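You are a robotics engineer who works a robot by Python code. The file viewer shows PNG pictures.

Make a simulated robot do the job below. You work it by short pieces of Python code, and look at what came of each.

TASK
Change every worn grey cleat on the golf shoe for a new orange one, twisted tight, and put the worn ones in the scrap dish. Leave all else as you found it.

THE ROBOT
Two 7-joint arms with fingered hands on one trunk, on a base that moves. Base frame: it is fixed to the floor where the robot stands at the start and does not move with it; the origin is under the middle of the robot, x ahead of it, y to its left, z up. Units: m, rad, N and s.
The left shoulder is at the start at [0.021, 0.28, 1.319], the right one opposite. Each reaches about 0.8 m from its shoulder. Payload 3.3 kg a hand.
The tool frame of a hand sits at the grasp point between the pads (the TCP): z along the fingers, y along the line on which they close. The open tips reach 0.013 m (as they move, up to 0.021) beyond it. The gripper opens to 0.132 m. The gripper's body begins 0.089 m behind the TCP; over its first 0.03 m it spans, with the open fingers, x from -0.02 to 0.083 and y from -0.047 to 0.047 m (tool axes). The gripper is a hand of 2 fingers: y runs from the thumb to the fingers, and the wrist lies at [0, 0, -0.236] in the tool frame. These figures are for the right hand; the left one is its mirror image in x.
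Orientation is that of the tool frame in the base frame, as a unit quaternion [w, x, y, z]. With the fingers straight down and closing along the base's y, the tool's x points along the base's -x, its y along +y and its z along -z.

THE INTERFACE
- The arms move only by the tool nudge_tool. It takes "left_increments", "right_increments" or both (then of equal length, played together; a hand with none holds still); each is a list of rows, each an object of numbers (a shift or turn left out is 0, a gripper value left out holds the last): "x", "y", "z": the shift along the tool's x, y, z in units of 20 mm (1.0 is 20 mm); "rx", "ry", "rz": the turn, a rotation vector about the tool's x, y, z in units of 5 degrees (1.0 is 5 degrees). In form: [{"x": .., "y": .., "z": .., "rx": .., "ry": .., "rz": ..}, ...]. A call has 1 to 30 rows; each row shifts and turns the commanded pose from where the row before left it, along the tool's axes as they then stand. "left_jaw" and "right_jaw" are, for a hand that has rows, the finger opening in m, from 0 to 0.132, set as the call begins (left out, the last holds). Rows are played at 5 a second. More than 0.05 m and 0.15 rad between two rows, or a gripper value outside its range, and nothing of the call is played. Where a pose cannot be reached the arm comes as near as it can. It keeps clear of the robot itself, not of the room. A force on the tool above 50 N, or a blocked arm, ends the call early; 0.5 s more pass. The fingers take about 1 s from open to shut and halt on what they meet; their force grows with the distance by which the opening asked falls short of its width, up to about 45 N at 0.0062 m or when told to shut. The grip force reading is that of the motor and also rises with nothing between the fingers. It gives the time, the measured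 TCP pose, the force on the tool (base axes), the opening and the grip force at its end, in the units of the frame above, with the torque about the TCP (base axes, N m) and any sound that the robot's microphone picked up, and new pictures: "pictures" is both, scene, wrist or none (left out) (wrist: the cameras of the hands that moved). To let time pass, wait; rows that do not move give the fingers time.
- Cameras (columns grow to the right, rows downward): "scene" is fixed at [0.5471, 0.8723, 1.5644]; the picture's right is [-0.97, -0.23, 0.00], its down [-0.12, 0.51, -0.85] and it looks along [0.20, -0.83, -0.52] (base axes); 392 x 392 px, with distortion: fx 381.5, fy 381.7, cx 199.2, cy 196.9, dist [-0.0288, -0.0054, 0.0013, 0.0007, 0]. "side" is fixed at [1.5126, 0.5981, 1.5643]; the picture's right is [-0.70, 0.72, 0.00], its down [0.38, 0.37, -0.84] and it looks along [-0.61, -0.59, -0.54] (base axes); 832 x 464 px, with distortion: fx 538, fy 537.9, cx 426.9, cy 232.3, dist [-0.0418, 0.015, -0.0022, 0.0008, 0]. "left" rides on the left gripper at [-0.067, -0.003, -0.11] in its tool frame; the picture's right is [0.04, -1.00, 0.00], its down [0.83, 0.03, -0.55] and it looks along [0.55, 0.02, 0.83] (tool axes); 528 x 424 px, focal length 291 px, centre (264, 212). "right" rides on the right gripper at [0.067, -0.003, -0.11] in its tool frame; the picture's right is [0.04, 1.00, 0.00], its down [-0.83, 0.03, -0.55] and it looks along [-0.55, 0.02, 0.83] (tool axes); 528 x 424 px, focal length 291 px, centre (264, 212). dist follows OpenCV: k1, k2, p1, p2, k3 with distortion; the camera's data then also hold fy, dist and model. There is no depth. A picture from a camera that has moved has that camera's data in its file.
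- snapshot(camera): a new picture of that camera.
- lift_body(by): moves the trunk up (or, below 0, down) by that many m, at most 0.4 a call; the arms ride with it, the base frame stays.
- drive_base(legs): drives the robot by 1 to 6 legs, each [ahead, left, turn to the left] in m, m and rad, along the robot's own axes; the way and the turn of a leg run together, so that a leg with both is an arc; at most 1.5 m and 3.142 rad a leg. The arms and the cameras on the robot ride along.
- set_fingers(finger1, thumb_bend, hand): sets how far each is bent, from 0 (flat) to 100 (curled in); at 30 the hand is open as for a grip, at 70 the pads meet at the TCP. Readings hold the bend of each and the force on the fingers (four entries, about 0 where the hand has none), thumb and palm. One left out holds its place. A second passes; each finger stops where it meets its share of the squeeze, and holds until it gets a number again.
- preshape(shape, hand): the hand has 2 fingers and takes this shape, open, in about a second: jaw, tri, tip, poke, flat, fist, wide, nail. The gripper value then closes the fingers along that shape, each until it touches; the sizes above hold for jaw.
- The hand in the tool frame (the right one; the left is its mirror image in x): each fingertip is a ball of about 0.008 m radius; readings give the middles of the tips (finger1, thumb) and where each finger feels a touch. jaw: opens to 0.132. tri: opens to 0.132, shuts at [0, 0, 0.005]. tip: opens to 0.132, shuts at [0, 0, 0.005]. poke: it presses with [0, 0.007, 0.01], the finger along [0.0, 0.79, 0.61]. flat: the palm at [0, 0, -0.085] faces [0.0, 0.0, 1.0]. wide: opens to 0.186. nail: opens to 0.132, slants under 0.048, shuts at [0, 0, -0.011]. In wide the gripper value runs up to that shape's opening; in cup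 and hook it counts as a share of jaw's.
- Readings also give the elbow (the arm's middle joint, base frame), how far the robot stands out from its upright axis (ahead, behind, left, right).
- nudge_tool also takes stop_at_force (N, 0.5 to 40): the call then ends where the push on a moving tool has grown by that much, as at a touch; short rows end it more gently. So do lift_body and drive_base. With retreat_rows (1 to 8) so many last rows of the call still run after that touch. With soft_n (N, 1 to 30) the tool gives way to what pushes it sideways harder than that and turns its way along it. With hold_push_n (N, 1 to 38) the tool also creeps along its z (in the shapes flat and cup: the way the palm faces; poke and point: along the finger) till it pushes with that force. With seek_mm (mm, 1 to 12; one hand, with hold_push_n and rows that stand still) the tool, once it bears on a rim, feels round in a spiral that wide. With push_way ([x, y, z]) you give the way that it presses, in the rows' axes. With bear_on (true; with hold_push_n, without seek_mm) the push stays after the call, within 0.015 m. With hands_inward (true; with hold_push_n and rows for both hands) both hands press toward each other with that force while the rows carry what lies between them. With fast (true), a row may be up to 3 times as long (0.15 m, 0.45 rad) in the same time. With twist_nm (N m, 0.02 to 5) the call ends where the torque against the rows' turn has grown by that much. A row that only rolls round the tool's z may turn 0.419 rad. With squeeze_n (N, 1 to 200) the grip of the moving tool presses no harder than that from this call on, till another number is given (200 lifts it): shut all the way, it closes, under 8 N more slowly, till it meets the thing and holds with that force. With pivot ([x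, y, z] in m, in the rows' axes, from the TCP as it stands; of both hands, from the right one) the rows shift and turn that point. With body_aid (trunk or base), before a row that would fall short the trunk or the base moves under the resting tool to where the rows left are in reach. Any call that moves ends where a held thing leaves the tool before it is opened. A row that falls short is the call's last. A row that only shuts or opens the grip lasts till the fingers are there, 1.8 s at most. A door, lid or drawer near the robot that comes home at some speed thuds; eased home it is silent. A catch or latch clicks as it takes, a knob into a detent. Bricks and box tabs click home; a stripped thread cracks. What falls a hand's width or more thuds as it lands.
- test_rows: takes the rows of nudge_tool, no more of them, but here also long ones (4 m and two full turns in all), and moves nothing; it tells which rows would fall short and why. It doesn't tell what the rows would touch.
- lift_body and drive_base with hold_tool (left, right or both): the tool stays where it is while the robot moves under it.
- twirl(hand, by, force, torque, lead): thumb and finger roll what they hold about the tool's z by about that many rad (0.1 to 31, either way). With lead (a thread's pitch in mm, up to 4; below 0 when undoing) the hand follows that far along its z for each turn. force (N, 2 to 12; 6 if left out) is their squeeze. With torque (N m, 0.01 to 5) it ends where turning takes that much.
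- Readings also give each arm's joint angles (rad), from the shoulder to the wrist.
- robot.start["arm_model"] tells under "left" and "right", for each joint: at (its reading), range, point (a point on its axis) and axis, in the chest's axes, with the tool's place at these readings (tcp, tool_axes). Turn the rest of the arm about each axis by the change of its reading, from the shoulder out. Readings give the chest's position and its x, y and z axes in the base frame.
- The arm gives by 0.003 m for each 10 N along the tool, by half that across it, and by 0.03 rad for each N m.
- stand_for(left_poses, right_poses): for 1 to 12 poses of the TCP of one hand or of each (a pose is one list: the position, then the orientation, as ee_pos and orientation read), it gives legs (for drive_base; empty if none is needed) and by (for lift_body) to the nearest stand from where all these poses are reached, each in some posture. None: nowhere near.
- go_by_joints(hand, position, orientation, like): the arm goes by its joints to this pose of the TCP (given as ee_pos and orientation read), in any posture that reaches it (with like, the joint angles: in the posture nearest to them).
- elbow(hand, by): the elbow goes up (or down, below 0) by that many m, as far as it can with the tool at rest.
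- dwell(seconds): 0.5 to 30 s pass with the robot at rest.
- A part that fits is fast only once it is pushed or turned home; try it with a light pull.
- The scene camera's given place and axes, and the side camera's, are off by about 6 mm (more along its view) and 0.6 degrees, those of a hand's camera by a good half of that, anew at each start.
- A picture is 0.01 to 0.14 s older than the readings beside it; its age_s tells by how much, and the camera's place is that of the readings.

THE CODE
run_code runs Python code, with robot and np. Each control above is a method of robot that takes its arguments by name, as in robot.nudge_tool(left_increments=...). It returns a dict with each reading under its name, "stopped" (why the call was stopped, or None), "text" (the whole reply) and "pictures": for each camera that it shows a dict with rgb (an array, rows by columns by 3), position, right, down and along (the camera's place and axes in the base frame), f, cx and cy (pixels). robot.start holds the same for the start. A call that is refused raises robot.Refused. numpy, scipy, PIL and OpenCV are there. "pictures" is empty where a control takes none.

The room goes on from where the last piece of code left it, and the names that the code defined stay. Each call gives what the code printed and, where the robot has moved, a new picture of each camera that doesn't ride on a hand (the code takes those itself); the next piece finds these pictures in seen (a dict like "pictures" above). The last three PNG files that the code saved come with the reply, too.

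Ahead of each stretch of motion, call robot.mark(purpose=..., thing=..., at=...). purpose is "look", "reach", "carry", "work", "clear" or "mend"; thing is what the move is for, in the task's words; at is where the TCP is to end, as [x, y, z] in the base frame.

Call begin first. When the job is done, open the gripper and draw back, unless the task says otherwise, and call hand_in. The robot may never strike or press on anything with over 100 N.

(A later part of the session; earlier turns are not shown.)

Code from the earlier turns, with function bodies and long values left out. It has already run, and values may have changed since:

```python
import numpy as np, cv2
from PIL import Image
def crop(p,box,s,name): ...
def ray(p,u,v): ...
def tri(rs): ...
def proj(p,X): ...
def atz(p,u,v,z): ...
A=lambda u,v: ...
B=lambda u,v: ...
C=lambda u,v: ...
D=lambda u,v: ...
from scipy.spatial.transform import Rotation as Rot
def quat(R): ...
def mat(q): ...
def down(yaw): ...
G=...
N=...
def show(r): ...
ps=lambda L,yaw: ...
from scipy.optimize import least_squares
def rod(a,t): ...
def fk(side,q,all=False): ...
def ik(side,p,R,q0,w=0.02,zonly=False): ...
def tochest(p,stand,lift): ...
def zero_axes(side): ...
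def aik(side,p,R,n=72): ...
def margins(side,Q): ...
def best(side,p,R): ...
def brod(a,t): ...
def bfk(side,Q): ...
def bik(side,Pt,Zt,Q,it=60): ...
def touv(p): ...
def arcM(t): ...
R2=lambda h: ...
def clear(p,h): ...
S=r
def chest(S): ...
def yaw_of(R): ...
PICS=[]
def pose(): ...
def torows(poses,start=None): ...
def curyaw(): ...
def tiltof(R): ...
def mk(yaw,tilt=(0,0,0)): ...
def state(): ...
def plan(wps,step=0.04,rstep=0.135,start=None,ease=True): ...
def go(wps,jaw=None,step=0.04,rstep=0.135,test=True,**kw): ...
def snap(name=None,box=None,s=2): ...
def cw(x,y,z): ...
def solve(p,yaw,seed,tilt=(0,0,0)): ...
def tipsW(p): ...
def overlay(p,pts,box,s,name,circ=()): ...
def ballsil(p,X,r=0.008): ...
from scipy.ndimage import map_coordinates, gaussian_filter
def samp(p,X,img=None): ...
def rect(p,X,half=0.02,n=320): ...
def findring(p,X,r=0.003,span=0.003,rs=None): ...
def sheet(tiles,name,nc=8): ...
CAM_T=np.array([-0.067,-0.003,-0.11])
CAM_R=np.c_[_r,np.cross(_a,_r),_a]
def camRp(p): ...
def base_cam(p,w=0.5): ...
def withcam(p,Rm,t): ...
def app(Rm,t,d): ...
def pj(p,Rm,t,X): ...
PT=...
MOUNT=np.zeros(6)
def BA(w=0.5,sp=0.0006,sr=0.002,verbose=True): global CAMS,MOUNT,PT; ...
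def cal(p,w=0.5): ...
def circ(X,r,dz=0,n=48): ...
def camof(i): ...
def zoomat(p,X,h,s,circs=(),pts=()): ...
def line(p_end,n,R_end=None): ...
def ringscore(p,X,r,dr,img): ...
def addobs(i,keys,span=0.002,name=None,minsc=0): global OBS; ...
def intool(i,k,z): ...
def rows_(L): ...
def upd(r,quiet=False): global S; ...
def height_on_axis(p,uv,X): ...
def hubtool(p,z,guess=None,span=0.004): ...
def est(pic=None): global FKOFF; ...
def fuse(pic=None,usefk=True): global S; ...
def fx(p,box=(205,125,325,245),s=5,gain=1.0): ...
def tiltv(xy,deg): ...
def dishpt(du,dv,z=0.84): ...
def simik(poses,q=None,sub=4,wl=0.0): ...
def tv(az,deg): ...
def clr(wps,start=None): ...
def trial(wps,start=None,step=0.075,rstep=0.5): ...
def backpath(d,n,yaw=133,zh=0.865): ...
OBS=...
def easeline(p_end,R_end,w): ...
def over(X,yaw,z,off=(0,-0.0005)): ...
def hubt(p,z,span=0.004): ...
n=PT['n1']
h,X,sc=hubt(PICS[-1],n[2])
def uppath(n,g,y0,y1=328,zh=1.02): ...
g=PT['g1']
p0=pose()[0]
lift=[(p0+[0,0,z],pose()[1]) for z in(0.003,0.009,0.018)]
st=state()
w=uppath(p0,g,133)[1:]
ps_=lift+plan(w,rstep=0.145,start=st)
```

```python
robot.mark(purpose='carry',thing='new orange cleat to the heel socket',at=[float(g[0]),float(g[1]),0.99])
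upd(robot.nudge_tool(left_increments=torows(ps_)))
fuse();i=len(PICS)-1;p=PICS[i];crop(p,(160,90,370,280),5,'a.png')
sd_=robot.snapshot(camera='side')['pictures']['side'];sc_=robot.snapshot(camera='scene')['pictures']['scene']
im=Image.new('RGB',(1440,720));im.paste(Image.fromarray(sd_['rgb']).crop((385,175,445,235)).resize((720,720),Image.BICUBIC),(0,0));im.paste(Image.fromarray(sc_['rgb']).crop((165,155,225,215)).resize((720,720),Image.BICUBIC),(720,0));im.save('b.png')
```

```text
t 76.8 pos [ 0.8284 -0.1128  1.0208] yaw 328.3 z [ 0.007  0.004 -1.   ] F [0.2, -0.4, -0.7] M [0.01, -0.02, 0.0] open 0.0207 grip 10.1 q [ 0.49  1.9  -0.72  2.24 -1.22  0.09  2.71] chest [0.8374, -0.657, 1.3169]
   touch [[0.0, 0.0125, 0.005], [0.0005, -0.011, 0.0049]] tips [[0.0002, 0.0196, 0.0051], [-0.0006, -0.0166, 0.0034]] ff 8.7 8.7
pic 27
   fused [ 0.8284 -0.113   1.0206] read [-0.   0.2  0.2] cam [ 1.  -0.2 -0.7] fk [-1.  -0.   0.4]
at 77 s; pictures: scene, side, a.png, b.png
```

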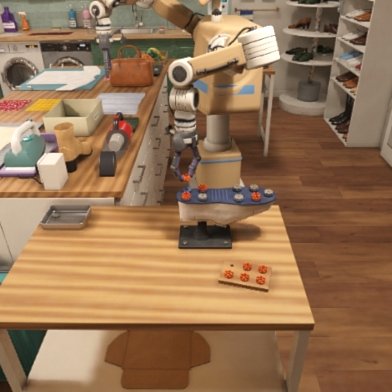

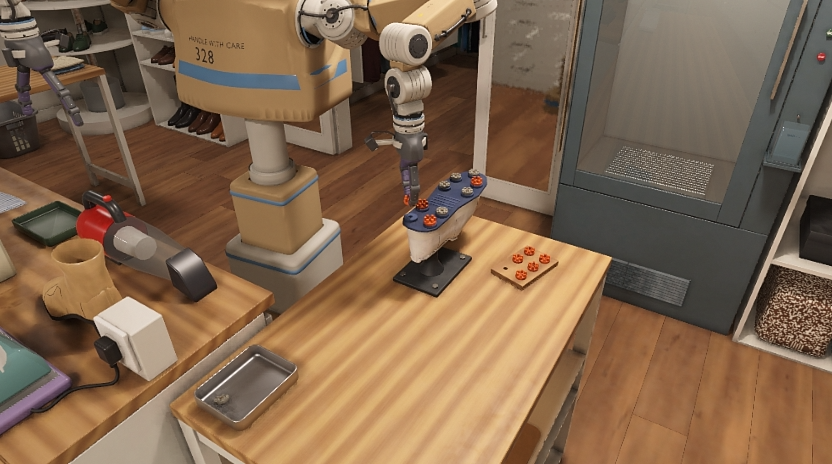

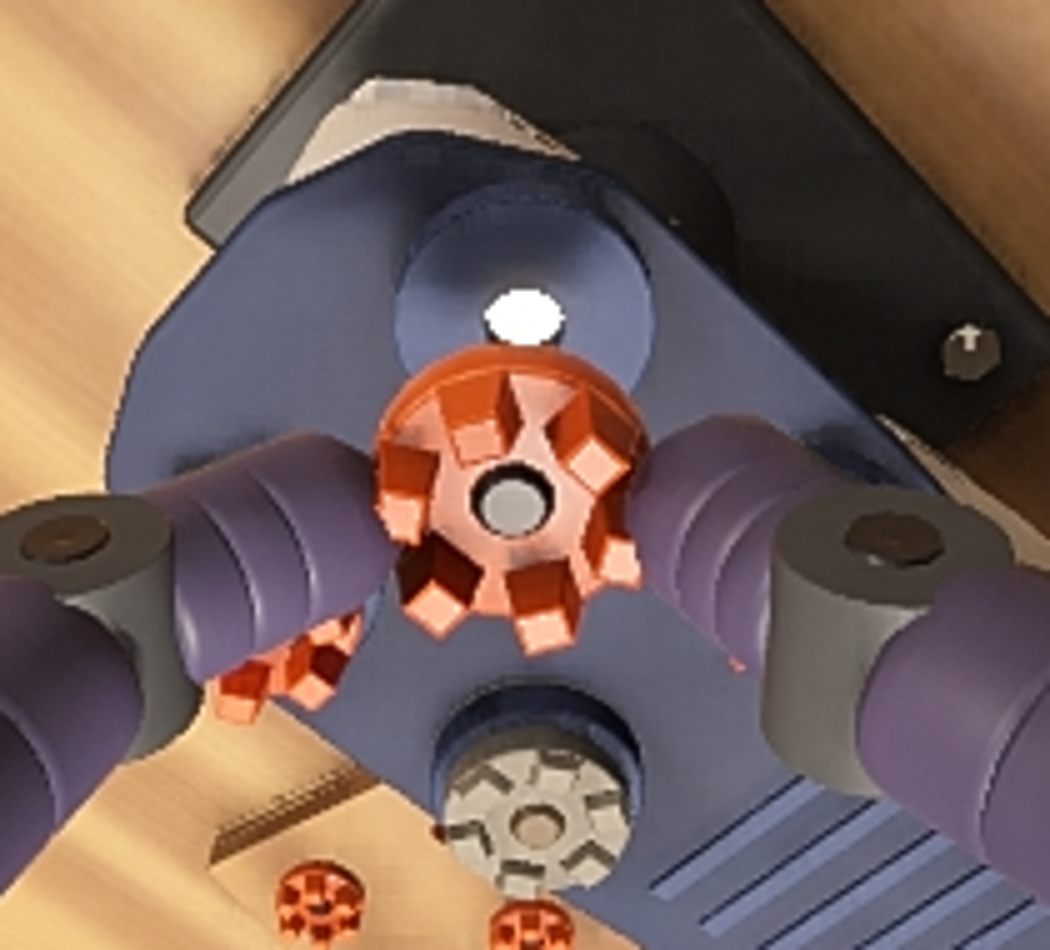

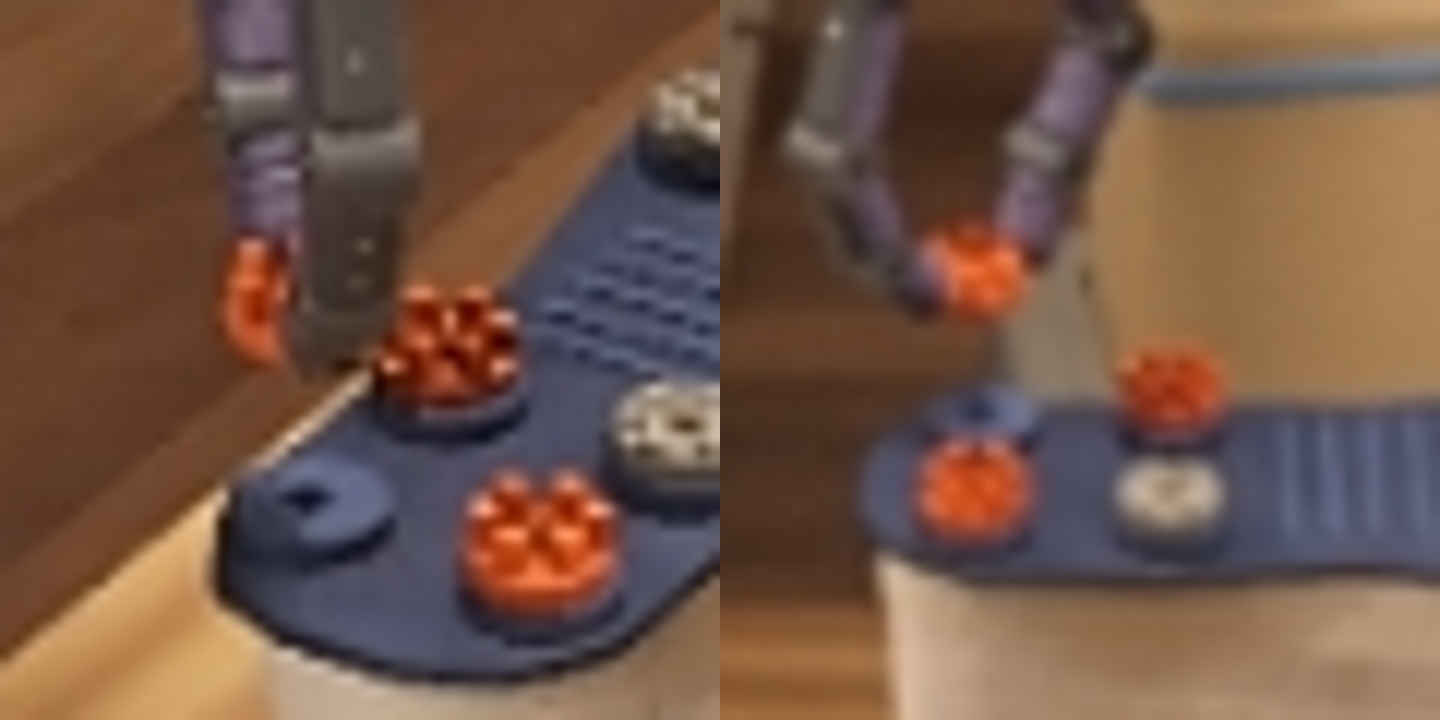

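```python
def handcam(p):
    t,R=pose();return withcam(p,*app(R@CAM_R,t+R@CAM_T,MOUNT))
def held(p,zt=0.0073):
    "hub of the held cleat in the tool frame"
    t,R=pose();pc=handcam(p);X,sc=findring(pc,t+R@[0,0,zt],0.0036,0.003);return R.T@(X-t),sc
def socket(p,X0,zb=0.9730):
    "centre of the boss top, from its rim on the camera's side"
    pc=handcam(p);t,R=pose();az=np.arctan2(*(pc['position']-X0)[[1,0]]);th=az+np.radians(np.linspace(-105,105,60));e=np.c_[np.cos(th),np.sin(th),0*th];img=gaussian_filter(p['rgb'].astype(float),(0.5,0.5,0))
    def sc(v):
        X=np.array([X0[0]+v[0]*1e-3,X0[1]+v[1]*1e-3,zb]);s=0
        for r,w in((0.015,1.0),):
            a=samp(pc,np.stack([X+e*(r-0.0005),X+e*(r+0.0005)]),img);s+=w*np.sqrt(abs((a[0]-a[1]).mean(1))+1).mean()
        a=samp(pc,np.stack([X+e*(0.0045-0.0005),X+e*(0.0045+0.0005)]),img);s+=0.5*np.sqrt(np.linalg.norm(a[0]-a[1],axis=1)+1).mean()
        return s
    g=np.arange(-2.5,2.51,0.25);b=max((sc((a,c)),a,c) for a in g for c in g)
    return np.array([X0[0]+b[1]*1e-3,X0[1]+b[2]*1e-3,zb]),b[0]
h,sc=held(p);Xs,s2=socket(p,PT['g1']);print(h.round(4),sc,Xs.round(4),s2)
pc=handcam(p);t,R=pose()
overlay(pc,[Xs,t+R@h],(200,110,330,240),7,'a.png',[circ(Xs,0.015),circ(Xs,0.0045),circ(t+R@h,0.013,-0.0045)]);
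```

```text
[0.0006 0.001  0.0073] 8.836280337647842 [ 0.8281 -0.1125  0.973 ] 10.403653854022906
at 77 s; pictures: a.png
```

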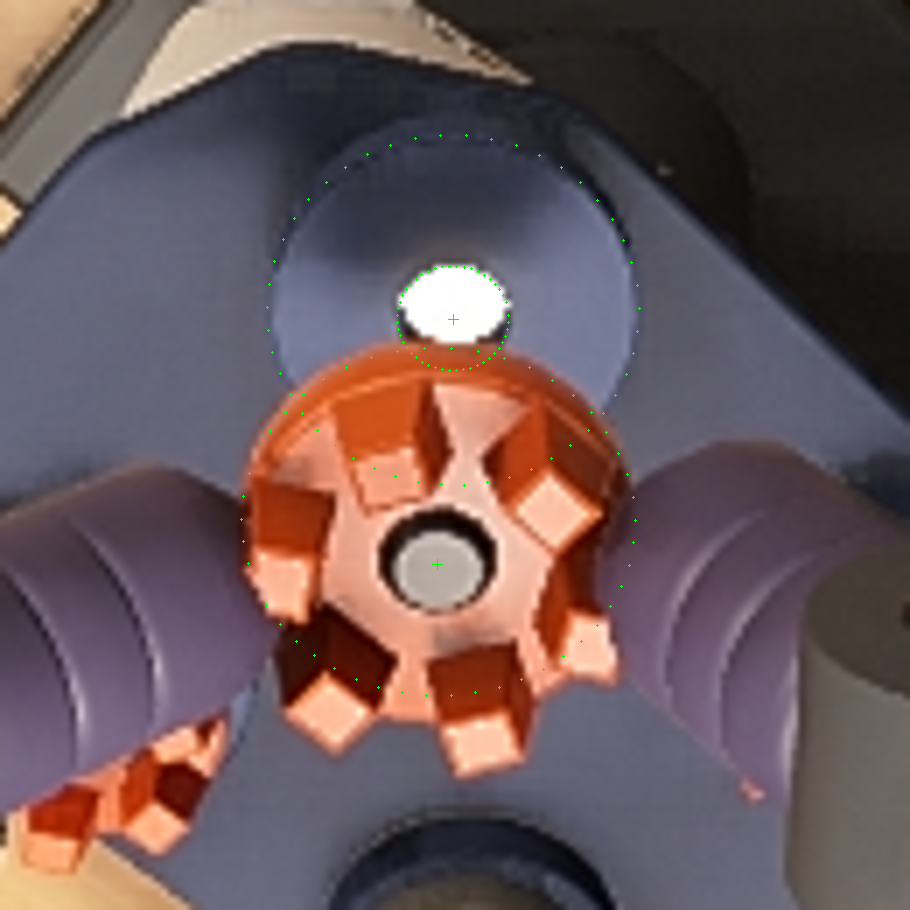

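```python
off=h[:2].copy();Xa=(Xs[:2]+PT['g1'][:2])/2
ps_=easeline(over(Xa,328,0.997,off),down(328),[3,4,4,4,3])+[(over(Xa,328,z,off),down(328)) for z in np.arange(0.9955,0.9855,-0.0012)]
upd(robot.nudge_tool(left_increments=torows(ps_),stop_at_force=2.5))
fuse();p=PICS[-1];print(held(p));Image.fromarray(fx(p,(160,110,370,270),5,1.3)).save('a.png')
```

```text
t 80.2 pos [ 0.8282 -0.1139  0.9891] yaw 327.7 z [-0.004 -0.001 -1.   ] F [0.2, 0.3, -0.3] M [0.02, -0.01, 0.0] open 0.0203 grip 9.9 q [ 0.44  1.83 -0.78  2.19 -1.17  0.    2.68] chest [0.8374, -0.6568, 1.3169]
   touch [[0.0002, 0.0128, 0.0053], [0.0001, -0.0115, 0.0047]] tips [[0.0002, 0.0196, 0.0051], [-0.0003, -0.0165, 0.0043]] ff 8.7 9.0
   > stopped in row 14 (left hand): the force on the tool changed by as much as was asked; the commanded pose now lies on the row's line, as far along as the tool got
pic 28
   fused [ 0.8275 -0.1137  0.9887] read [ 0.7 -0.2  0.4] cam [-0.3 -0.8 -0.4] fk [-0.3  1.  -0.1]
(array([0.00055901, 0.0009819 , 0.00729886]), np.float64(8.580077315925454))
at 80 s; pictures: scene, side, a.png
```

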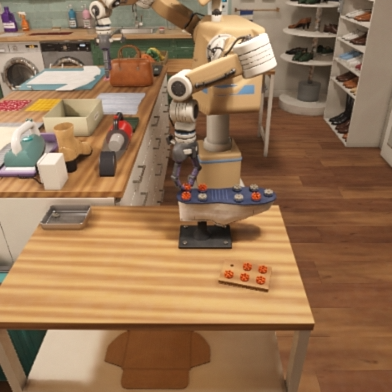

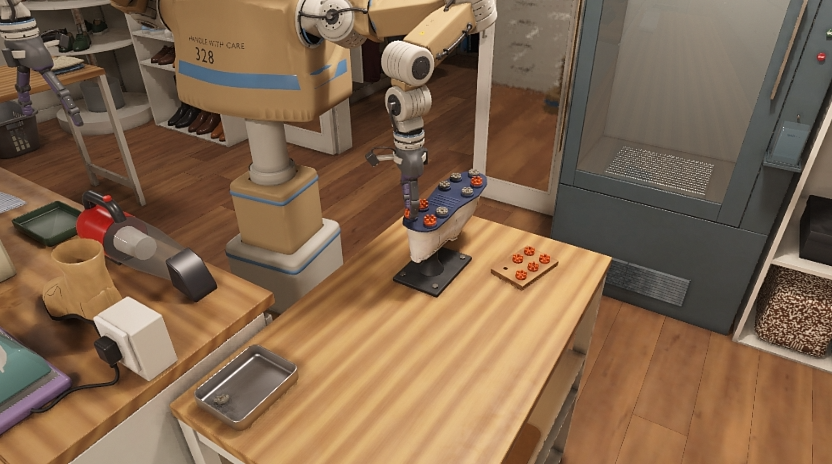

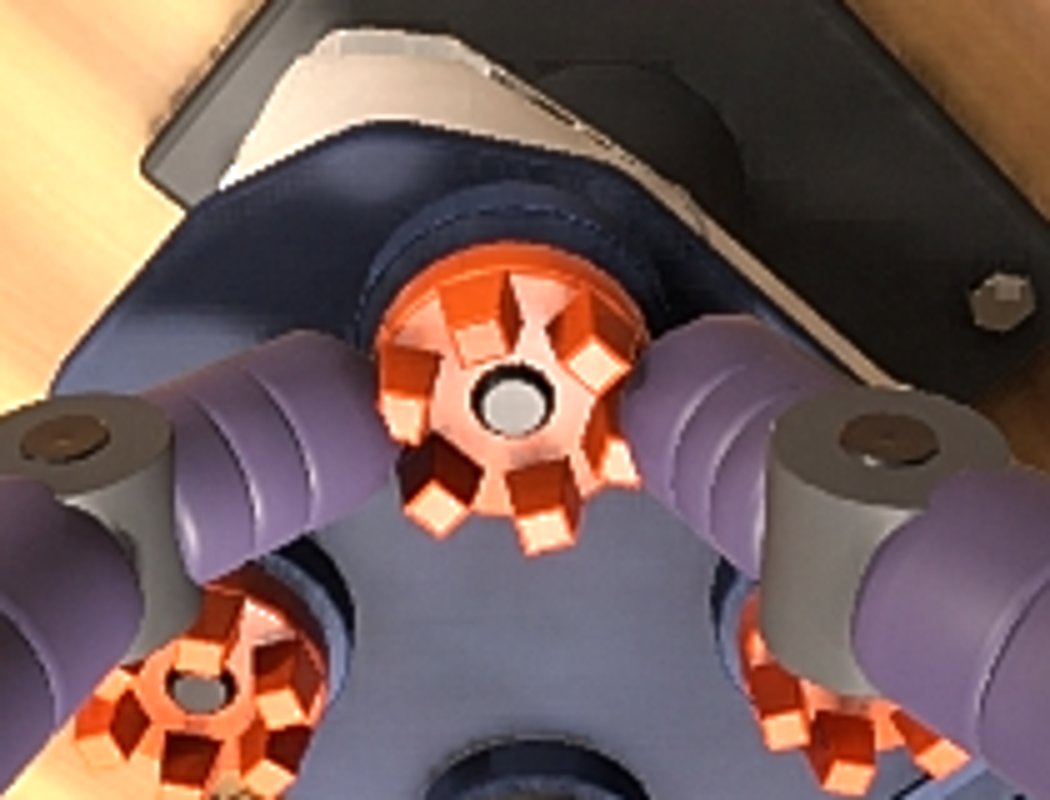

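```python
robot.mark(purpose='work',thing='new orange cleat at the heel: screw it in',at=[0.8284,-0.1125,0.9865])
def screwrows(total,step,pitch,first=0.0):
    n=max(int(np.ceil(abs(total)/step)),1);w=np.r_[0.5,np.ones(n-1),0.5];a=w/w.sum()*total
    return rows_([(0,0,x/360*pitch+(first if i==0 else 0),x) for i,x in enumerate(a)])
upd(robot.nudge_tool(left_increments=screwrows(270,18,0.0025,0.0006),pivot=[float(off[0]),float(off[1]),0],twist_nm=0.12))
fuse();p=PICS[-1];print(held(p));Image.fromarray(fx(p,(160,110,370,270),5,1.3)).save('a.png')
```

```text
t 84.1 pos [ 0.8293 -0.1118  0.9855] yaw 59.1 z [-0.005  0.002 -1.   ] F [-0.7, -0.9, -0.9] M [0.02, -0.01, 0.11] open 0.0207 grip 10.3 q [ 0.22  1.89 -0.66  2.2  -1.04  0.01 -2.  ] chest [0.8374, -0.6569, 1.3169]
   touch [[-0.0005, 0.0129, 0.0052], [0.0012, -0.0109, 0.005]] tips [[0.0002, 0.0196, 0.0051], [-0.0003, -0.017, 0.0039]] ff 9.7 9.4
   > stopped in row 16 (left hand): the torque grew by the amount asked; the commanded pose is now the measured one
pic 29
   fused [ 0.8292 -0.112   0.9861] read [ 0.1  0.2 -0.6] cam [0.6 0.2 0.2] fk [-0.7 -0.4  0.4]
(array([0.00073392, 0.0008123 , 0.00730554]), np.float64(5.99064983323393))
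at 84 s; pictures: scene, side, a.png
```

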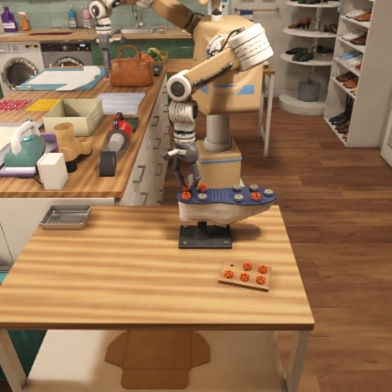

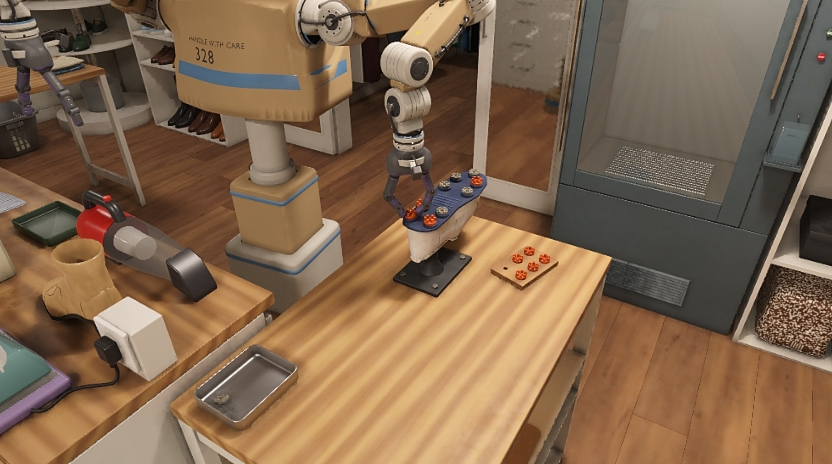

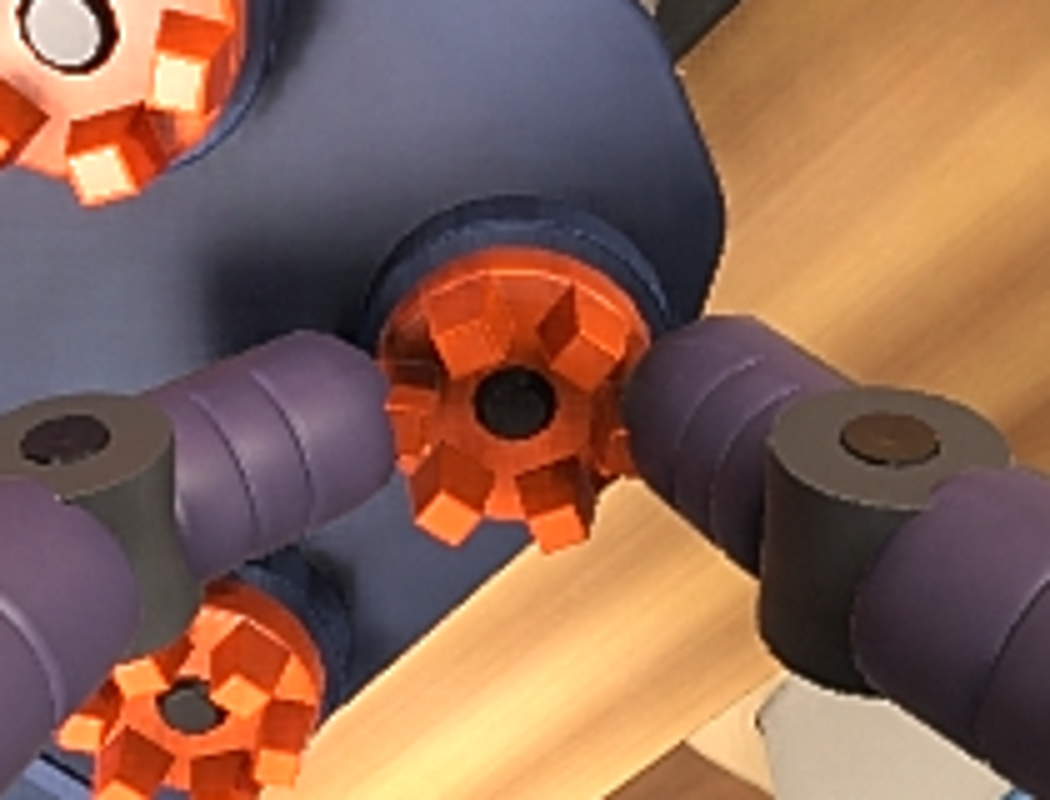

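```python
def lugangle(p,zt=0.0073):
    "angle of the lugs in the base frame, modulo 60 degrees, from their bright tops"
    h,sc=held(p,zt);t,R=pose();pc=handcam(p);X=t+R@h+[0,0,0.0052];az=np.arctan2(*(pc['position']-X)[[1,0]])
    th=az+np.radians(np.r_[np.arange(-60,60,1.),np.arange(120,240,1.)]);v=0
    for r in(0.009,0.010,0.011):
        a=samp(pc,X+r*np.c_[np.cos(th),np.sin(th),0*th]);v=v+a[:,0]*1.0+a[:,1]*0.3
    z=((v-v.mean())*np.exp(6j*th)).sum();return np.degrees(np.angle(z))/6%60
print('lug',lugangle(p),'yaw',state()[3]);ims=[fx(p,(215,140,315,240),4,1.3)]
upd(robot.nudge_tool(left_increments=rows_([(0,0,0,0),(0,0,0,4),(0,0,0,4),(0,0,0,4),(0,0,0,0),(0,0,0,0)]),left_jaw=0.0,squeeze_n=16,pivot=[float(off[0]),float(off[1]),0],twist_nm=0.2))
fuse();p=PICS[-1];print('lug',lugangle(p),'yaw',state()[3]);ims.append(fx(p,(215,140,315,240),4,1.3))
Image.fromarray(np.hstack(ims)).save('a.png')
```

```text
lug 19.37034499403033 yaw 59.077564519116194
t 85.4 pos [ 0.8292 -0.112   0.9854] yaw 47.3 z [-0.005 -0.002 -1.   ] F [-0.8, 0.0, -0.7] M [-0.01, 0.02, 0.25] open 0.02 grip 16.1 q [ 0.21  1.89 -0.65  2.19 -1.04  0.01 -2.2 ] chest [0.8374, -0.6568, 1.3169]
   touch [[-0.0014, 0.0141, 0.0051], [0.0015, -0.0107, 0.0049]] tips [[0.0005, 0.0181, 0.0052], [0.0003, -0.0158, 0.0035]] ff 15.3 15.1
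pic 30
   fused [ 0.8287 -0.1123  0.986 ] read [ 0.5  0.3 -0.6] cam [-0.1 -0.8  0.1] fk [-0.5  0.5  0.6]
lug 10.481450177432345 yaw 47.28500331266153
at 85 s; pictures: scene, side, a.png
```

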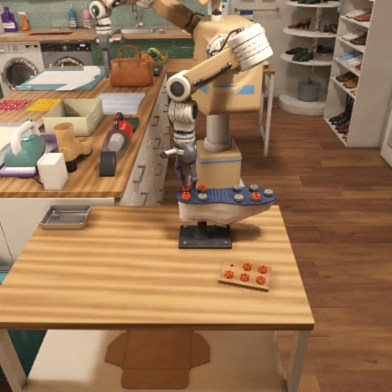

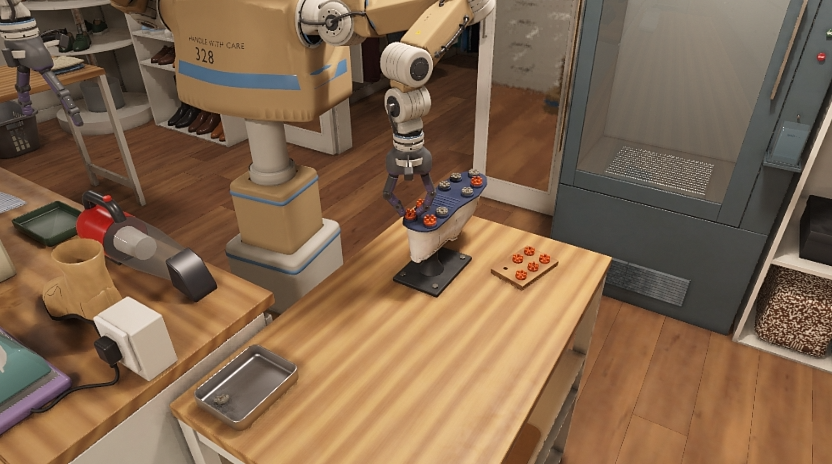

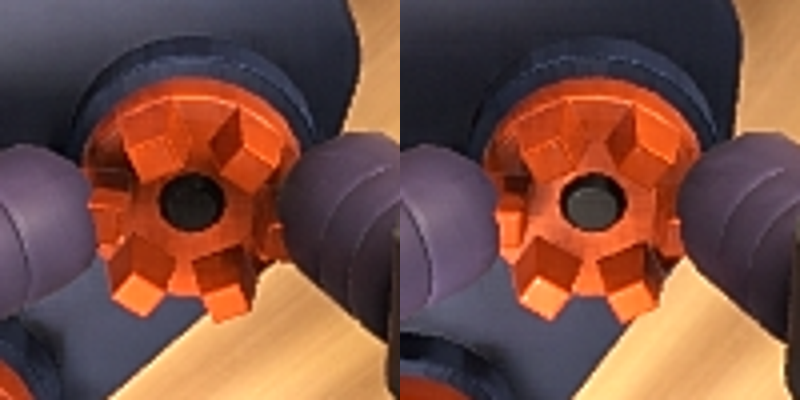

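```python
def relrot(pa,pb):
    "turn of the cleat in the hand between two pictures, degrees (anticlockwise from above positive)"
    def pol(p):
        pc=withcam(p,*app(CAM_R,CAM_T,MOUNT));X,sc=findring(pc,np.array([0,0,0.0073]),0.0036,0.003)
        return pc,X
    (ca,Xa),(cb,Xb)=pol(pa),pol(pb);th=np.radians(np.r_[np.arange(-50,50,1.),np.arange(130,230,1.)])
    def ring(c,X,d):
        v=np.array([samp(c,X+np.c_[r*np.cos(th+d),r*np.sin(th+d),0*th-0.005])[:,:2].sum(1) for r in np.arange(0.0075,0.0125,0.0005)]);v=np.diff(v,axis=1);v[:,99]=0;return v/np.linalg.norm(v)
    a=ring(ca,Xa,0);ds=np.arange(-28,28.1,0.5);c=[(a*ring(cb,Xb,np.radians(d))).sum() for d in ds];return -ds[np.argmax(c)],round(max(c),2)
print(relrot(PICS[28],PICS[29]),relrot(PICS[29],PICS[30]))
upd(robot.nudge_tool(left_increments=rows_([(0,0,0,0),(0,0,0,4),(0,0,0,4),(0,0,0,4),(0,0,0,0),(0,0,0,0)]),left_jaw=0.0,squeeze_n=22,pivot=[float(off[0]),float(off[1]),0],twist_nm=0.15))
fuse();p=PICS[-1];print('lug',lugangle(p),'yaw',state()[3],relrot(PICS[-2],p));ims.append(fx(p,(215,140,315,240),4,1.3))
Image.fromarray(np.hstack(ims)).save('a.png')
```

```text
(np.float64(5.5), np.float64(0.31)) (np.float64(3.5), np.float64(0.71))
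t 86.7 pos [ 0.8312 -0.1116  0.9873] yaw 35.4 z [-0.003  0.01  -1.   ] F [4.2, 4.3, 0.3] M [0.06, 0.0, 0.28] open 0.0196 grip 21.6 q [ 0.2   1.9  -0.64  2.2  -1.03  0.   -2.4 ] chest [0.8372, -0.6555, 1.3157]
   touch [[0.001, 0.0127, 0.0052], [0.0019, -0.011, 0.0051]] tips [[0.0, 0.0172, 0.0039], [0.0003, -0.0158, 0.0035]] ff 18.2 21.9
pic 31
   fused [ 0.831  -0.111   0.9864] read [ 0.2 -0.6  0.9] cam [ 1.1 -0.6 -0.2] fk [-1.3  1.2 -0.7]
lug 10.414830293381526 yaw 35.384601784953205 (np.float64(11.0), np.float64(0.65))
at 87 s; pictures: scene, side, a.png
```

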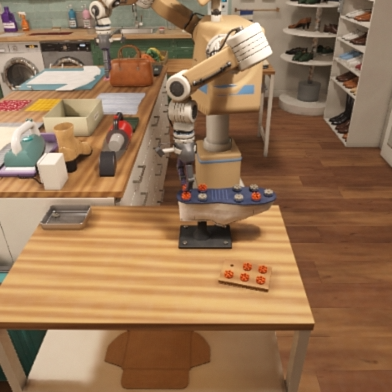

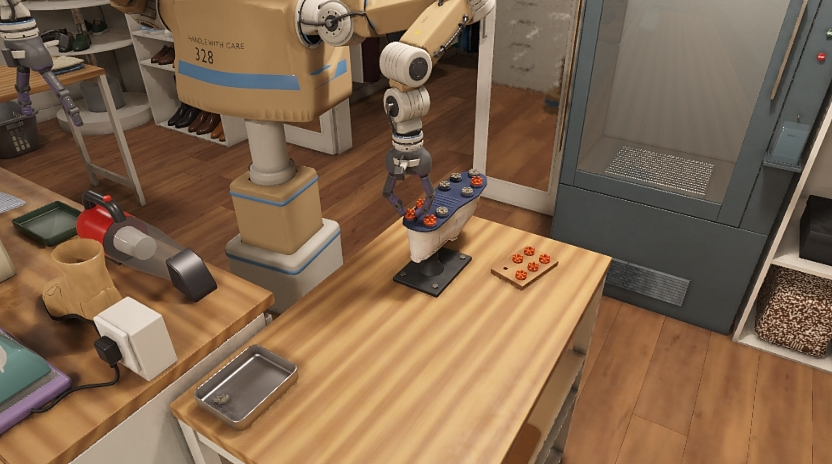

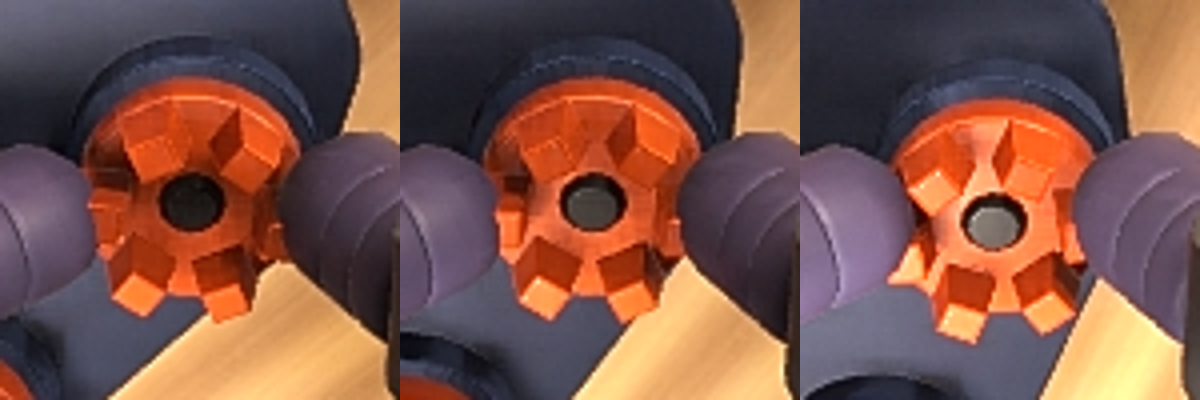

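```python
state_of={k:'grey' for k in G};state_of.update(o1='orange',o2='orange',o3='orange',g1='new');state_of.update({k:'board' for k in N});state_of['n1']='gone'
def visible(p,pc,k):
    uv=proj(pc,PT[k])[0]
    if not(14<uv[0]<514 and 14<uv[1]<410): return False
    d=pc['position']-PT[k]
    if np.linalg.norm(d[:2])/d[2]>(0.72 if state_of[k]!='grey' else 1.3): return False
    c=samp(pc,circ(PT[k],0.006,0,16));return np.mean(c[:,2]>c[:,0]*0.97)<0.07   # no purple finger in front
def locate(p,keys=None,skip=(),name=None,add=True):
    "refine the hand's place from the hubs that it sees"
    global OBS
    t,R=pose();pc=handcam(p);i=len(PICS)-1;obs=[];tl=[]
    for k in keys or [k for k in PT if state_of[k] in('grey','orange','new','board') and abs(PT[k][2]-t[2])<0.1]:
        if k in skip or not visible(p,pc,k): continue
        X2,sc=findring(pc,PT[k],0.0036,0.0025)
        if sc<3: continue
        obs.append((k,proj(pc,X2)[0]));tt=rect(pc,X2,0.016,160);cv2.circle(tt,(80,80),18,(0,255,0),1);cv2.putText(tt,f'{i}{k} {sc:.1f}',(0,12),0,0.5,(255,255,255));tl.append(tt)
    if name and tl: sheet(tl,name)
    if not obs: print('   no hubs');return t
    if add: OBS=[o for o in OBS if o[0]!=i]+[(i,k,*uv,0.4) for k,uv in obs]
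    def f(v):
        R1=Rot.from_rotvec(v[3:]).as_matrix()@R;Rm,tc=app(R1@CAM_R,t+v[:3]+R1@CAM_T,MOUNT)
        return np.r_[v[:3]/0.0006,v[3:]/0.002,(pj(p,Rm,tc,np.array([PT[k] for k,_ in obs]))-np.array([uv for _,uv in obs])).ravel()/0.5]
    r=least_squares(f,np.zeros(6),x_scale=1e-3,loss='soft_l1');S['left_ee_pos']=t+r.x[:3]
    print('   located',S['left_ee_pos'].round(4),'shift',(r.x[:3]*1e3).round(1),[k for k,_ in obs],'rms px',(0.5*np.sqrt((r.fun[6:]**2).mean())).round(2))
    return S['left_ee_pos']
robot.mark(purpose='clear',thing='new orange cleat at the heel: let go',at=[0.829,-0.112,1.008])
upd(robot.nudge_tool(left_increments=rows_([(0,0,0,0)]),left_jaw=0.034))
fuse();print('lug',lugangle(PICS[-1]));locate(PICS[-1],skip=['g1'],add=False);print(hubt(PICS[-1],0.9791))
g=PT['g2'];p0=pose()[0]
robot.mark(purpose='reach',thing='second worn grey cleat at the heel',at=[float(g[0]),float(g[1]),0.984])
w=[[p0[0],p0[1],1.003,37],[(p0[0]+g[0])/2,(p0[1]+g[1])/2,1.012,42],list(over(g,48,1.006))+[48],list(over(g,48,0.994))+[48]]
if trial(w,step=0.02):
    go(w,step=0.02,jaw=0.036);fuse();p=PICS[-1];locate(p,name='b.png');print(hubt(p,g[2]));Image.fromarray(fx(p,(160,110,370,270),5,1.3)).save('a.png')
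```

```text
t 88.5 pos [ 0.8315 -0.1106  0.987 ] yaw 35.6 z [-0.003  0.01  -1.   ] F [1.1, 0.4, 0.0] M [0.0, 0.01, 0.03] open 0.0368 grip 0.1 q [ 0.2   1.89 -0.64  2.2  -1.04  0.   -2.4 ] chest [0.837, -0.656, 1.3169]
pic 32
   fused [ 0.8312 -0.1103  0.9869] read [ 0.3 -0.3  0.1] cam [ 1.4 -0.6 -0.6] fk [-1.7  0.9  0.6]
lug 11.576632197254325
   located [ 0.8315 -0.1106  0.9868] shift [ 0.3 -0.3 -0.2] ['o1'] rms px 0.08
(array([0.00367744, 0.00032605, 0.00766309]), array([ 0.82826165, -0.11240185,  0.9791    ]), np.float64(8.65953980206757))
6 every row is in reach
t 90.4 pos [ 0.7661 -0.0782  0.9936] yaw 47.3 z [ 0.002 -0.01  -1.   ] F [0.5, 0.1, 1.0] M [0.01, -0.03, 0.0] open 0.0388 grip 0.2 q [ 0.36  2.07 -1.03  2.09 -0.81  0.13 -2.46] chest [0.8367, -0.6558, 1.3169]
pic 33
   fused [ 0.7656 -0.0768  0.9933] read [ 0.5 -1.4  0.3] cam [ 0.4  0.4 -0.7] fk [-0.9  1.   0.3]
   located [ 0.7664 -0.0773  0.9932] shift [ 0.8 -0.5 -0. ] ['g2', 'g1', 'o1'] rms px 0.14
(array([-0.00356749, -0.00103412,  0.01406612]), array([ 0.76965143, -0.07550993,  0.97916627]), np.float64(4.675746433883602))
at 90 s; pictures: scene, side, b.png, a.png
```

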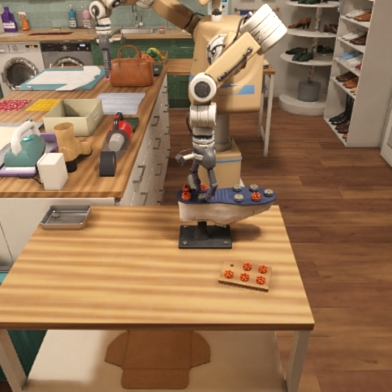

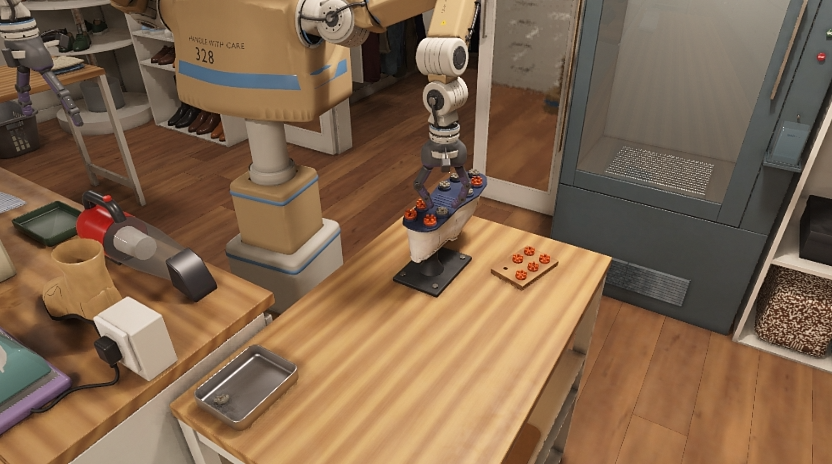

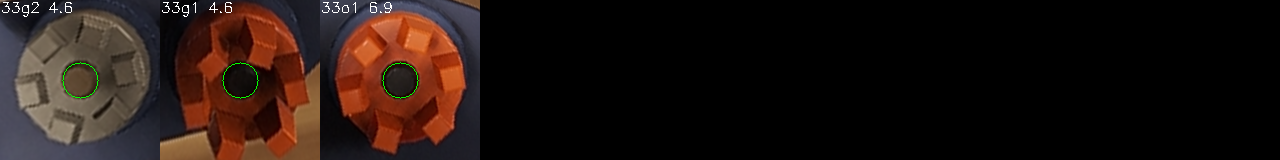

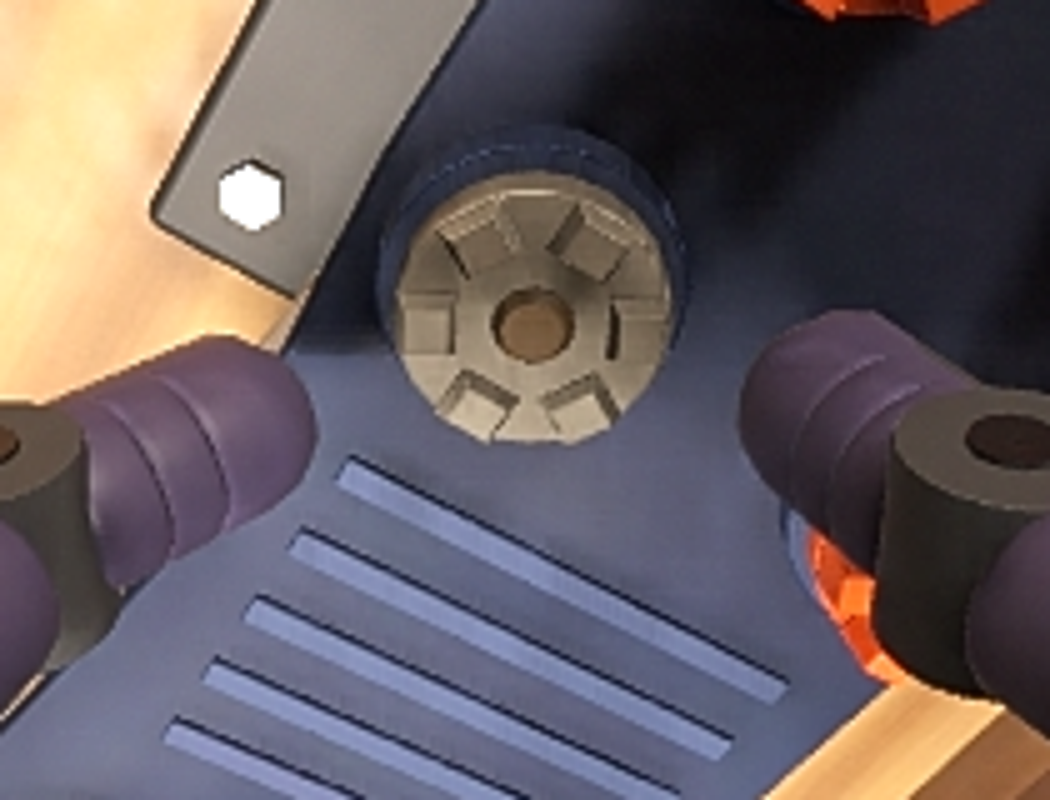

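```python
ZG=0.9838
def settle(k,yaw,z,zh,w=(1,1,0.6),skip=()):
    g=PT[k]
    upd(robot.nudge_tool(left_increments=torows(easeline(over(g,yaw,z),down(yaw),w))))
    fuse(usefk=k[0]=='g');p=PICS[-1];locate(p,skip=skip);h,X,sc=hubt(p,zh);print('   hub in tool',h.round(4),X.round(4),round(sc,1));return h,p
h,p=settle('g2',48,ZG,0.9791);Image.fromarray(fx(p,(160,110,370,270),5,1.3)).save('a.png')
```

```text
t 91.3 pos [ 0.7696 -0.0738  0.9836] yaw 48.4 z [-0.004  0.005 -1.   ] F [-0.8, 0.5, -0.6] M [0.05, 0.02, 0.01] open 0.0388 grip 0.1 q [ 0.34  2.04 -1.02  2.08 -0.82  0.09 -2.43] chest [0.8366, -0.6559, 1.3169]
pic 34
   fused [ 0.7693 -0.0735  0.9841] read [ 0.3 -0.3 -0.5] cam [ 0.6 -0.4  0.5] fk [-0.8  0.7  0. ]
   located [ 0.7698 -0.0743  0.9837] shift [ 0.4 -0.8 -0.4] ['g2', 'o1'] rms px 0.24
   hub in tool [ 0.0012 -0.0006  0.0046] [ 0.7695 -0.0756  0.9791] 4.5
at 91 s; pictures: scene, side, a.png
```

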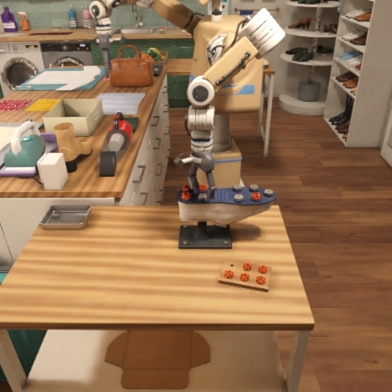

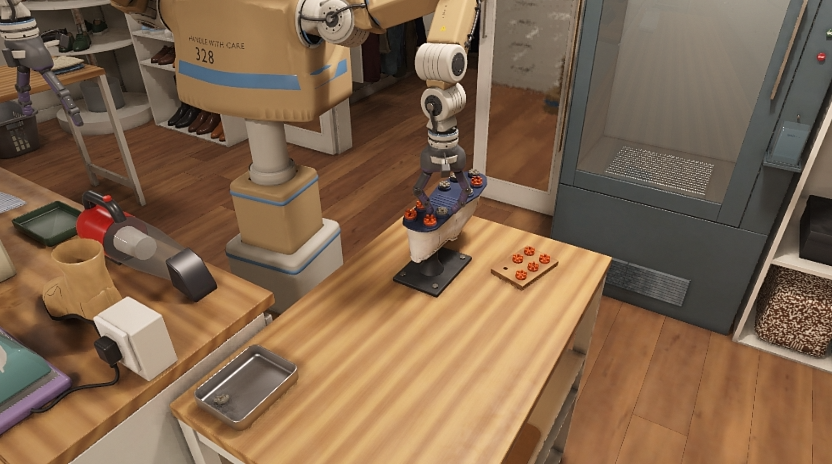

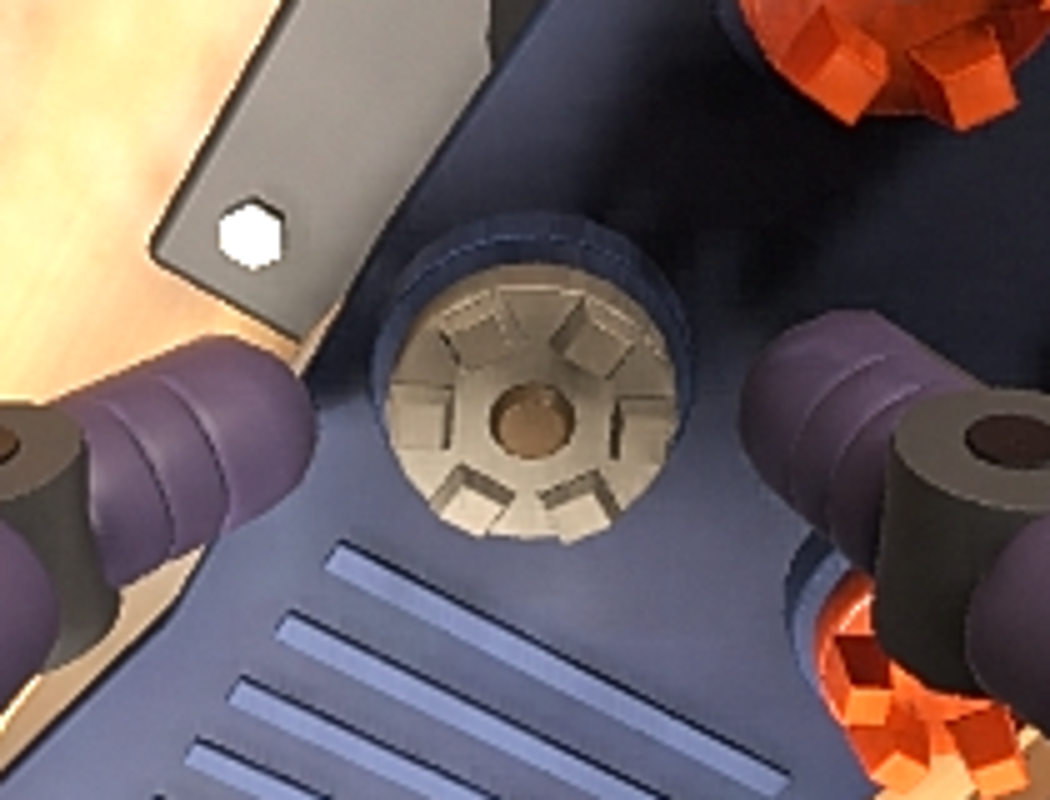

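```python
def pinch(h,sq,dz=0.0,y0=-0.0005,n=5):
    upd(robot.nudge_tool(left_increments=rows_([(h[0],h[1]-y0,dz,0)]+[(0,0,0,0)]*(n-1)),left_jaw=0.0,squeeze_n=sq))
def greyangle(p,zh):
    h,X,sc=hubt(p,zh);pc=handcam(p);th=np.radians(np.arange(0,360,2.));v=0
    for r in(0.0075,0.0085,0.0095,0.0105):
        a=samp(pc,X+[0,0,0.0]+r*np.c_[np.cos(th),np.sin(th),0*th]).sum(1);v=v+abs(np.roll(a,1)-np.roll(a,-1))
    return h,rect(pc,X,0.016,240)
pinch(h,16)
fuse();p=PICS[-1];locate(p,skip=['g2']);h,t0=greyangle(p,0.9791);print('hub',h.round(4));ims=[fx(p,(205,140,325,240),4,1.3)]
robot.mark(purpose='work',thing='second worn grey cleat: unscrew it',at=[float(g[0]),float(g[1]),0.9865])
upd(robot.nudge_tool(left_increments=screwrows(-36,12,0.0032),pivot=[float(h[0]),float(h[1]),0]))
fuse();p=PICS[-1];locate(p,skip=['g2']);h2,t1=greyangle(p,0.9793);print('hub',h2.round(4));ims.append(fx(p,(205,140,325,240),4,1.3))
Image.fromarray(np.hstack(ims)).save('a.png');Image.fromarray(np.hstack([t0,t1])).save('b.png')
```

```text
t 92.7 pos [ 0.7692 -0.0767  0.9836] yaw 48.4 z [-0.004  0.005 -1.   ] F [-0.1, 0.2, 0.8] M [0.04, 0.05, 0.06] open 0.0227 grip 15.9 q [ 0.35  2.04 -1.02  2.09 -0.82  0.09 -2.43] chest [0.8368, -0.6562, 1.3169]
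   touch [[-0.0009, 0.012, 0.0053], [0.0011, -0.0135, 0.0063]] tips [[-0.0003, 0.0168, 0.0035], [-0.0001, -0.0182, 0.0042]] ff 11.3 11.4
pic 35
   fused [ 0.7689 -0.0758  0.984 ] read [ 0.3 -0.9 -0.4] cam [ 0.7  0.1 -0.2] fk [-1.   0.8  0.6]
   located [ 0.7692 -0.0758  0.984 ] shift [ 0.4  0.1 -0. ] ['o1'] rms px 0.05
hub [-0.0003 -0.0001  0.0049]
t 94.0 pos [ 0.769  -0.0754  0.9843] yaw 83.8 z [-0.006  0.    -1.   ] F [0.2, 0.4, 6.2] M [-0.02, 0.03, -0.05] open 0.0211 grip 15.6 q [ 0.39  2.02 -1.03  2.08 -0.86  0.09 -1.82] chest [0.8365, -0.6564, 1.3169]
   touch [[-0.0003, 0.0118, 0.0061], [-0.0001, -0.0114, 0.0066]] tips [[-0.0003, 0.0168, 0.0035], [0.0002, -0.0181, 0.0037]] ff 13.5 13.9
pic 36
   fused [ 0.7687 -0.0751  0.9848] read [ 0.3 -0.3 -0.5] cam [ 0.7 -0.6 -0.4] fk [-1.   0.9  0.8]
   located [ 0.7699 -0.0758  0.9852] shift [ 1.2 -0.7  0.4] ['g4', 'o1'] rms px 0.1
hub [-0.0007  0.0002  0.0059]
at 94 s; pictures: scene, side, a.png, b.png
```

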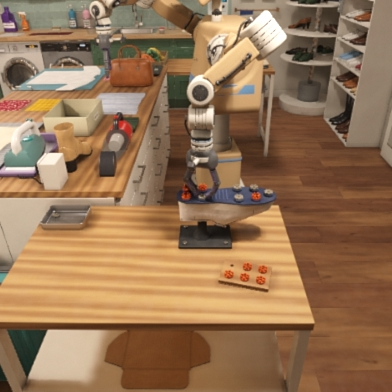

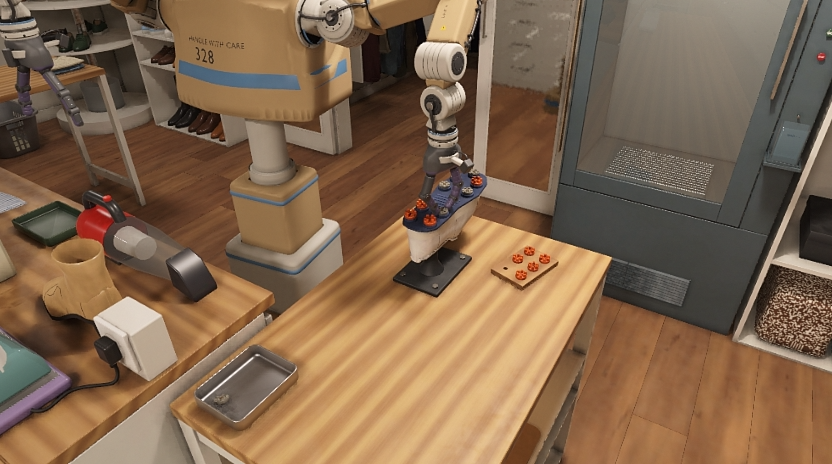

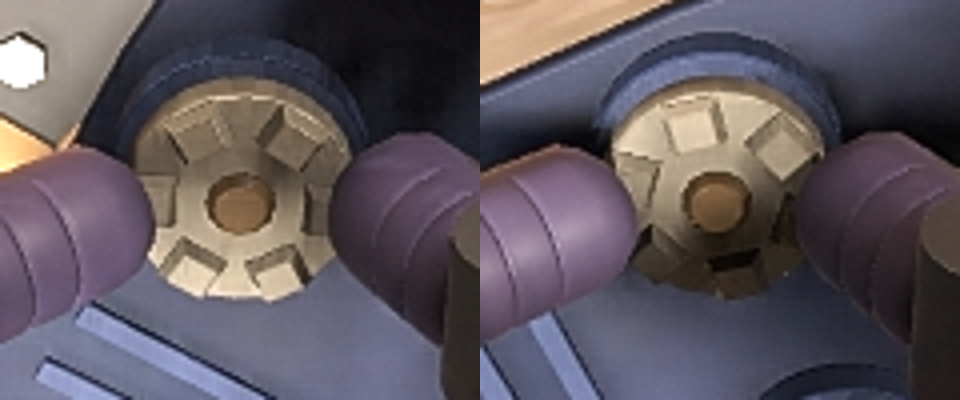

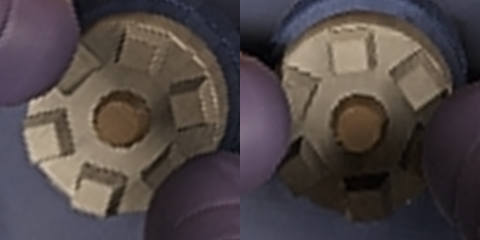

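```python
upd(robot.nudge_tool(left_increments=screwrows(-268,20,0.0018),pivot=[0,float(h2[1]),0],squeeze_n=11))
fuse();p=PICS[-1];h2,t1=greyangle(p,0.9815);print('hub',h2.round(4));ims.append(fx(p,(205,140,325,240),4,1.3))
Image.fromarray(np.hstack(ims)).save('a.png')
```

```text
t 97.4 pos [ 0.7698 -0.0761  0.9875] yaw 352.1 z [-0.002  0.002 -1.   ] F [-0.1, -0.9, 4.9] M [0.02, -0.03, -0.02] open 0.0214 grip 10.9 q [ 0.74  1.96 -1.18  2.07 -1.08  0.06  2.81] chest [0.8379, -0.6575, 1.3155]
   touch [[-0.0001, 0.0119, 0.0055], [-0.0007, -0.0116, 0.0053]] tips [[-0.0003, 0.0168, 0.0035], [0.0002, -0.0181, 0.0037]] ff 9.7 10.0
pic 37
   fused [ 0.7696 -0.0758  0.9876] read [ 0.2 -0.3 -0.1] cam [ 0.7 -0.4  0.3] fk [-0.8  0.7 -0.2]
hub [ 0.0001 -0.0001  0.0061]
at 97 s; pictures: scene, side, a.png
```

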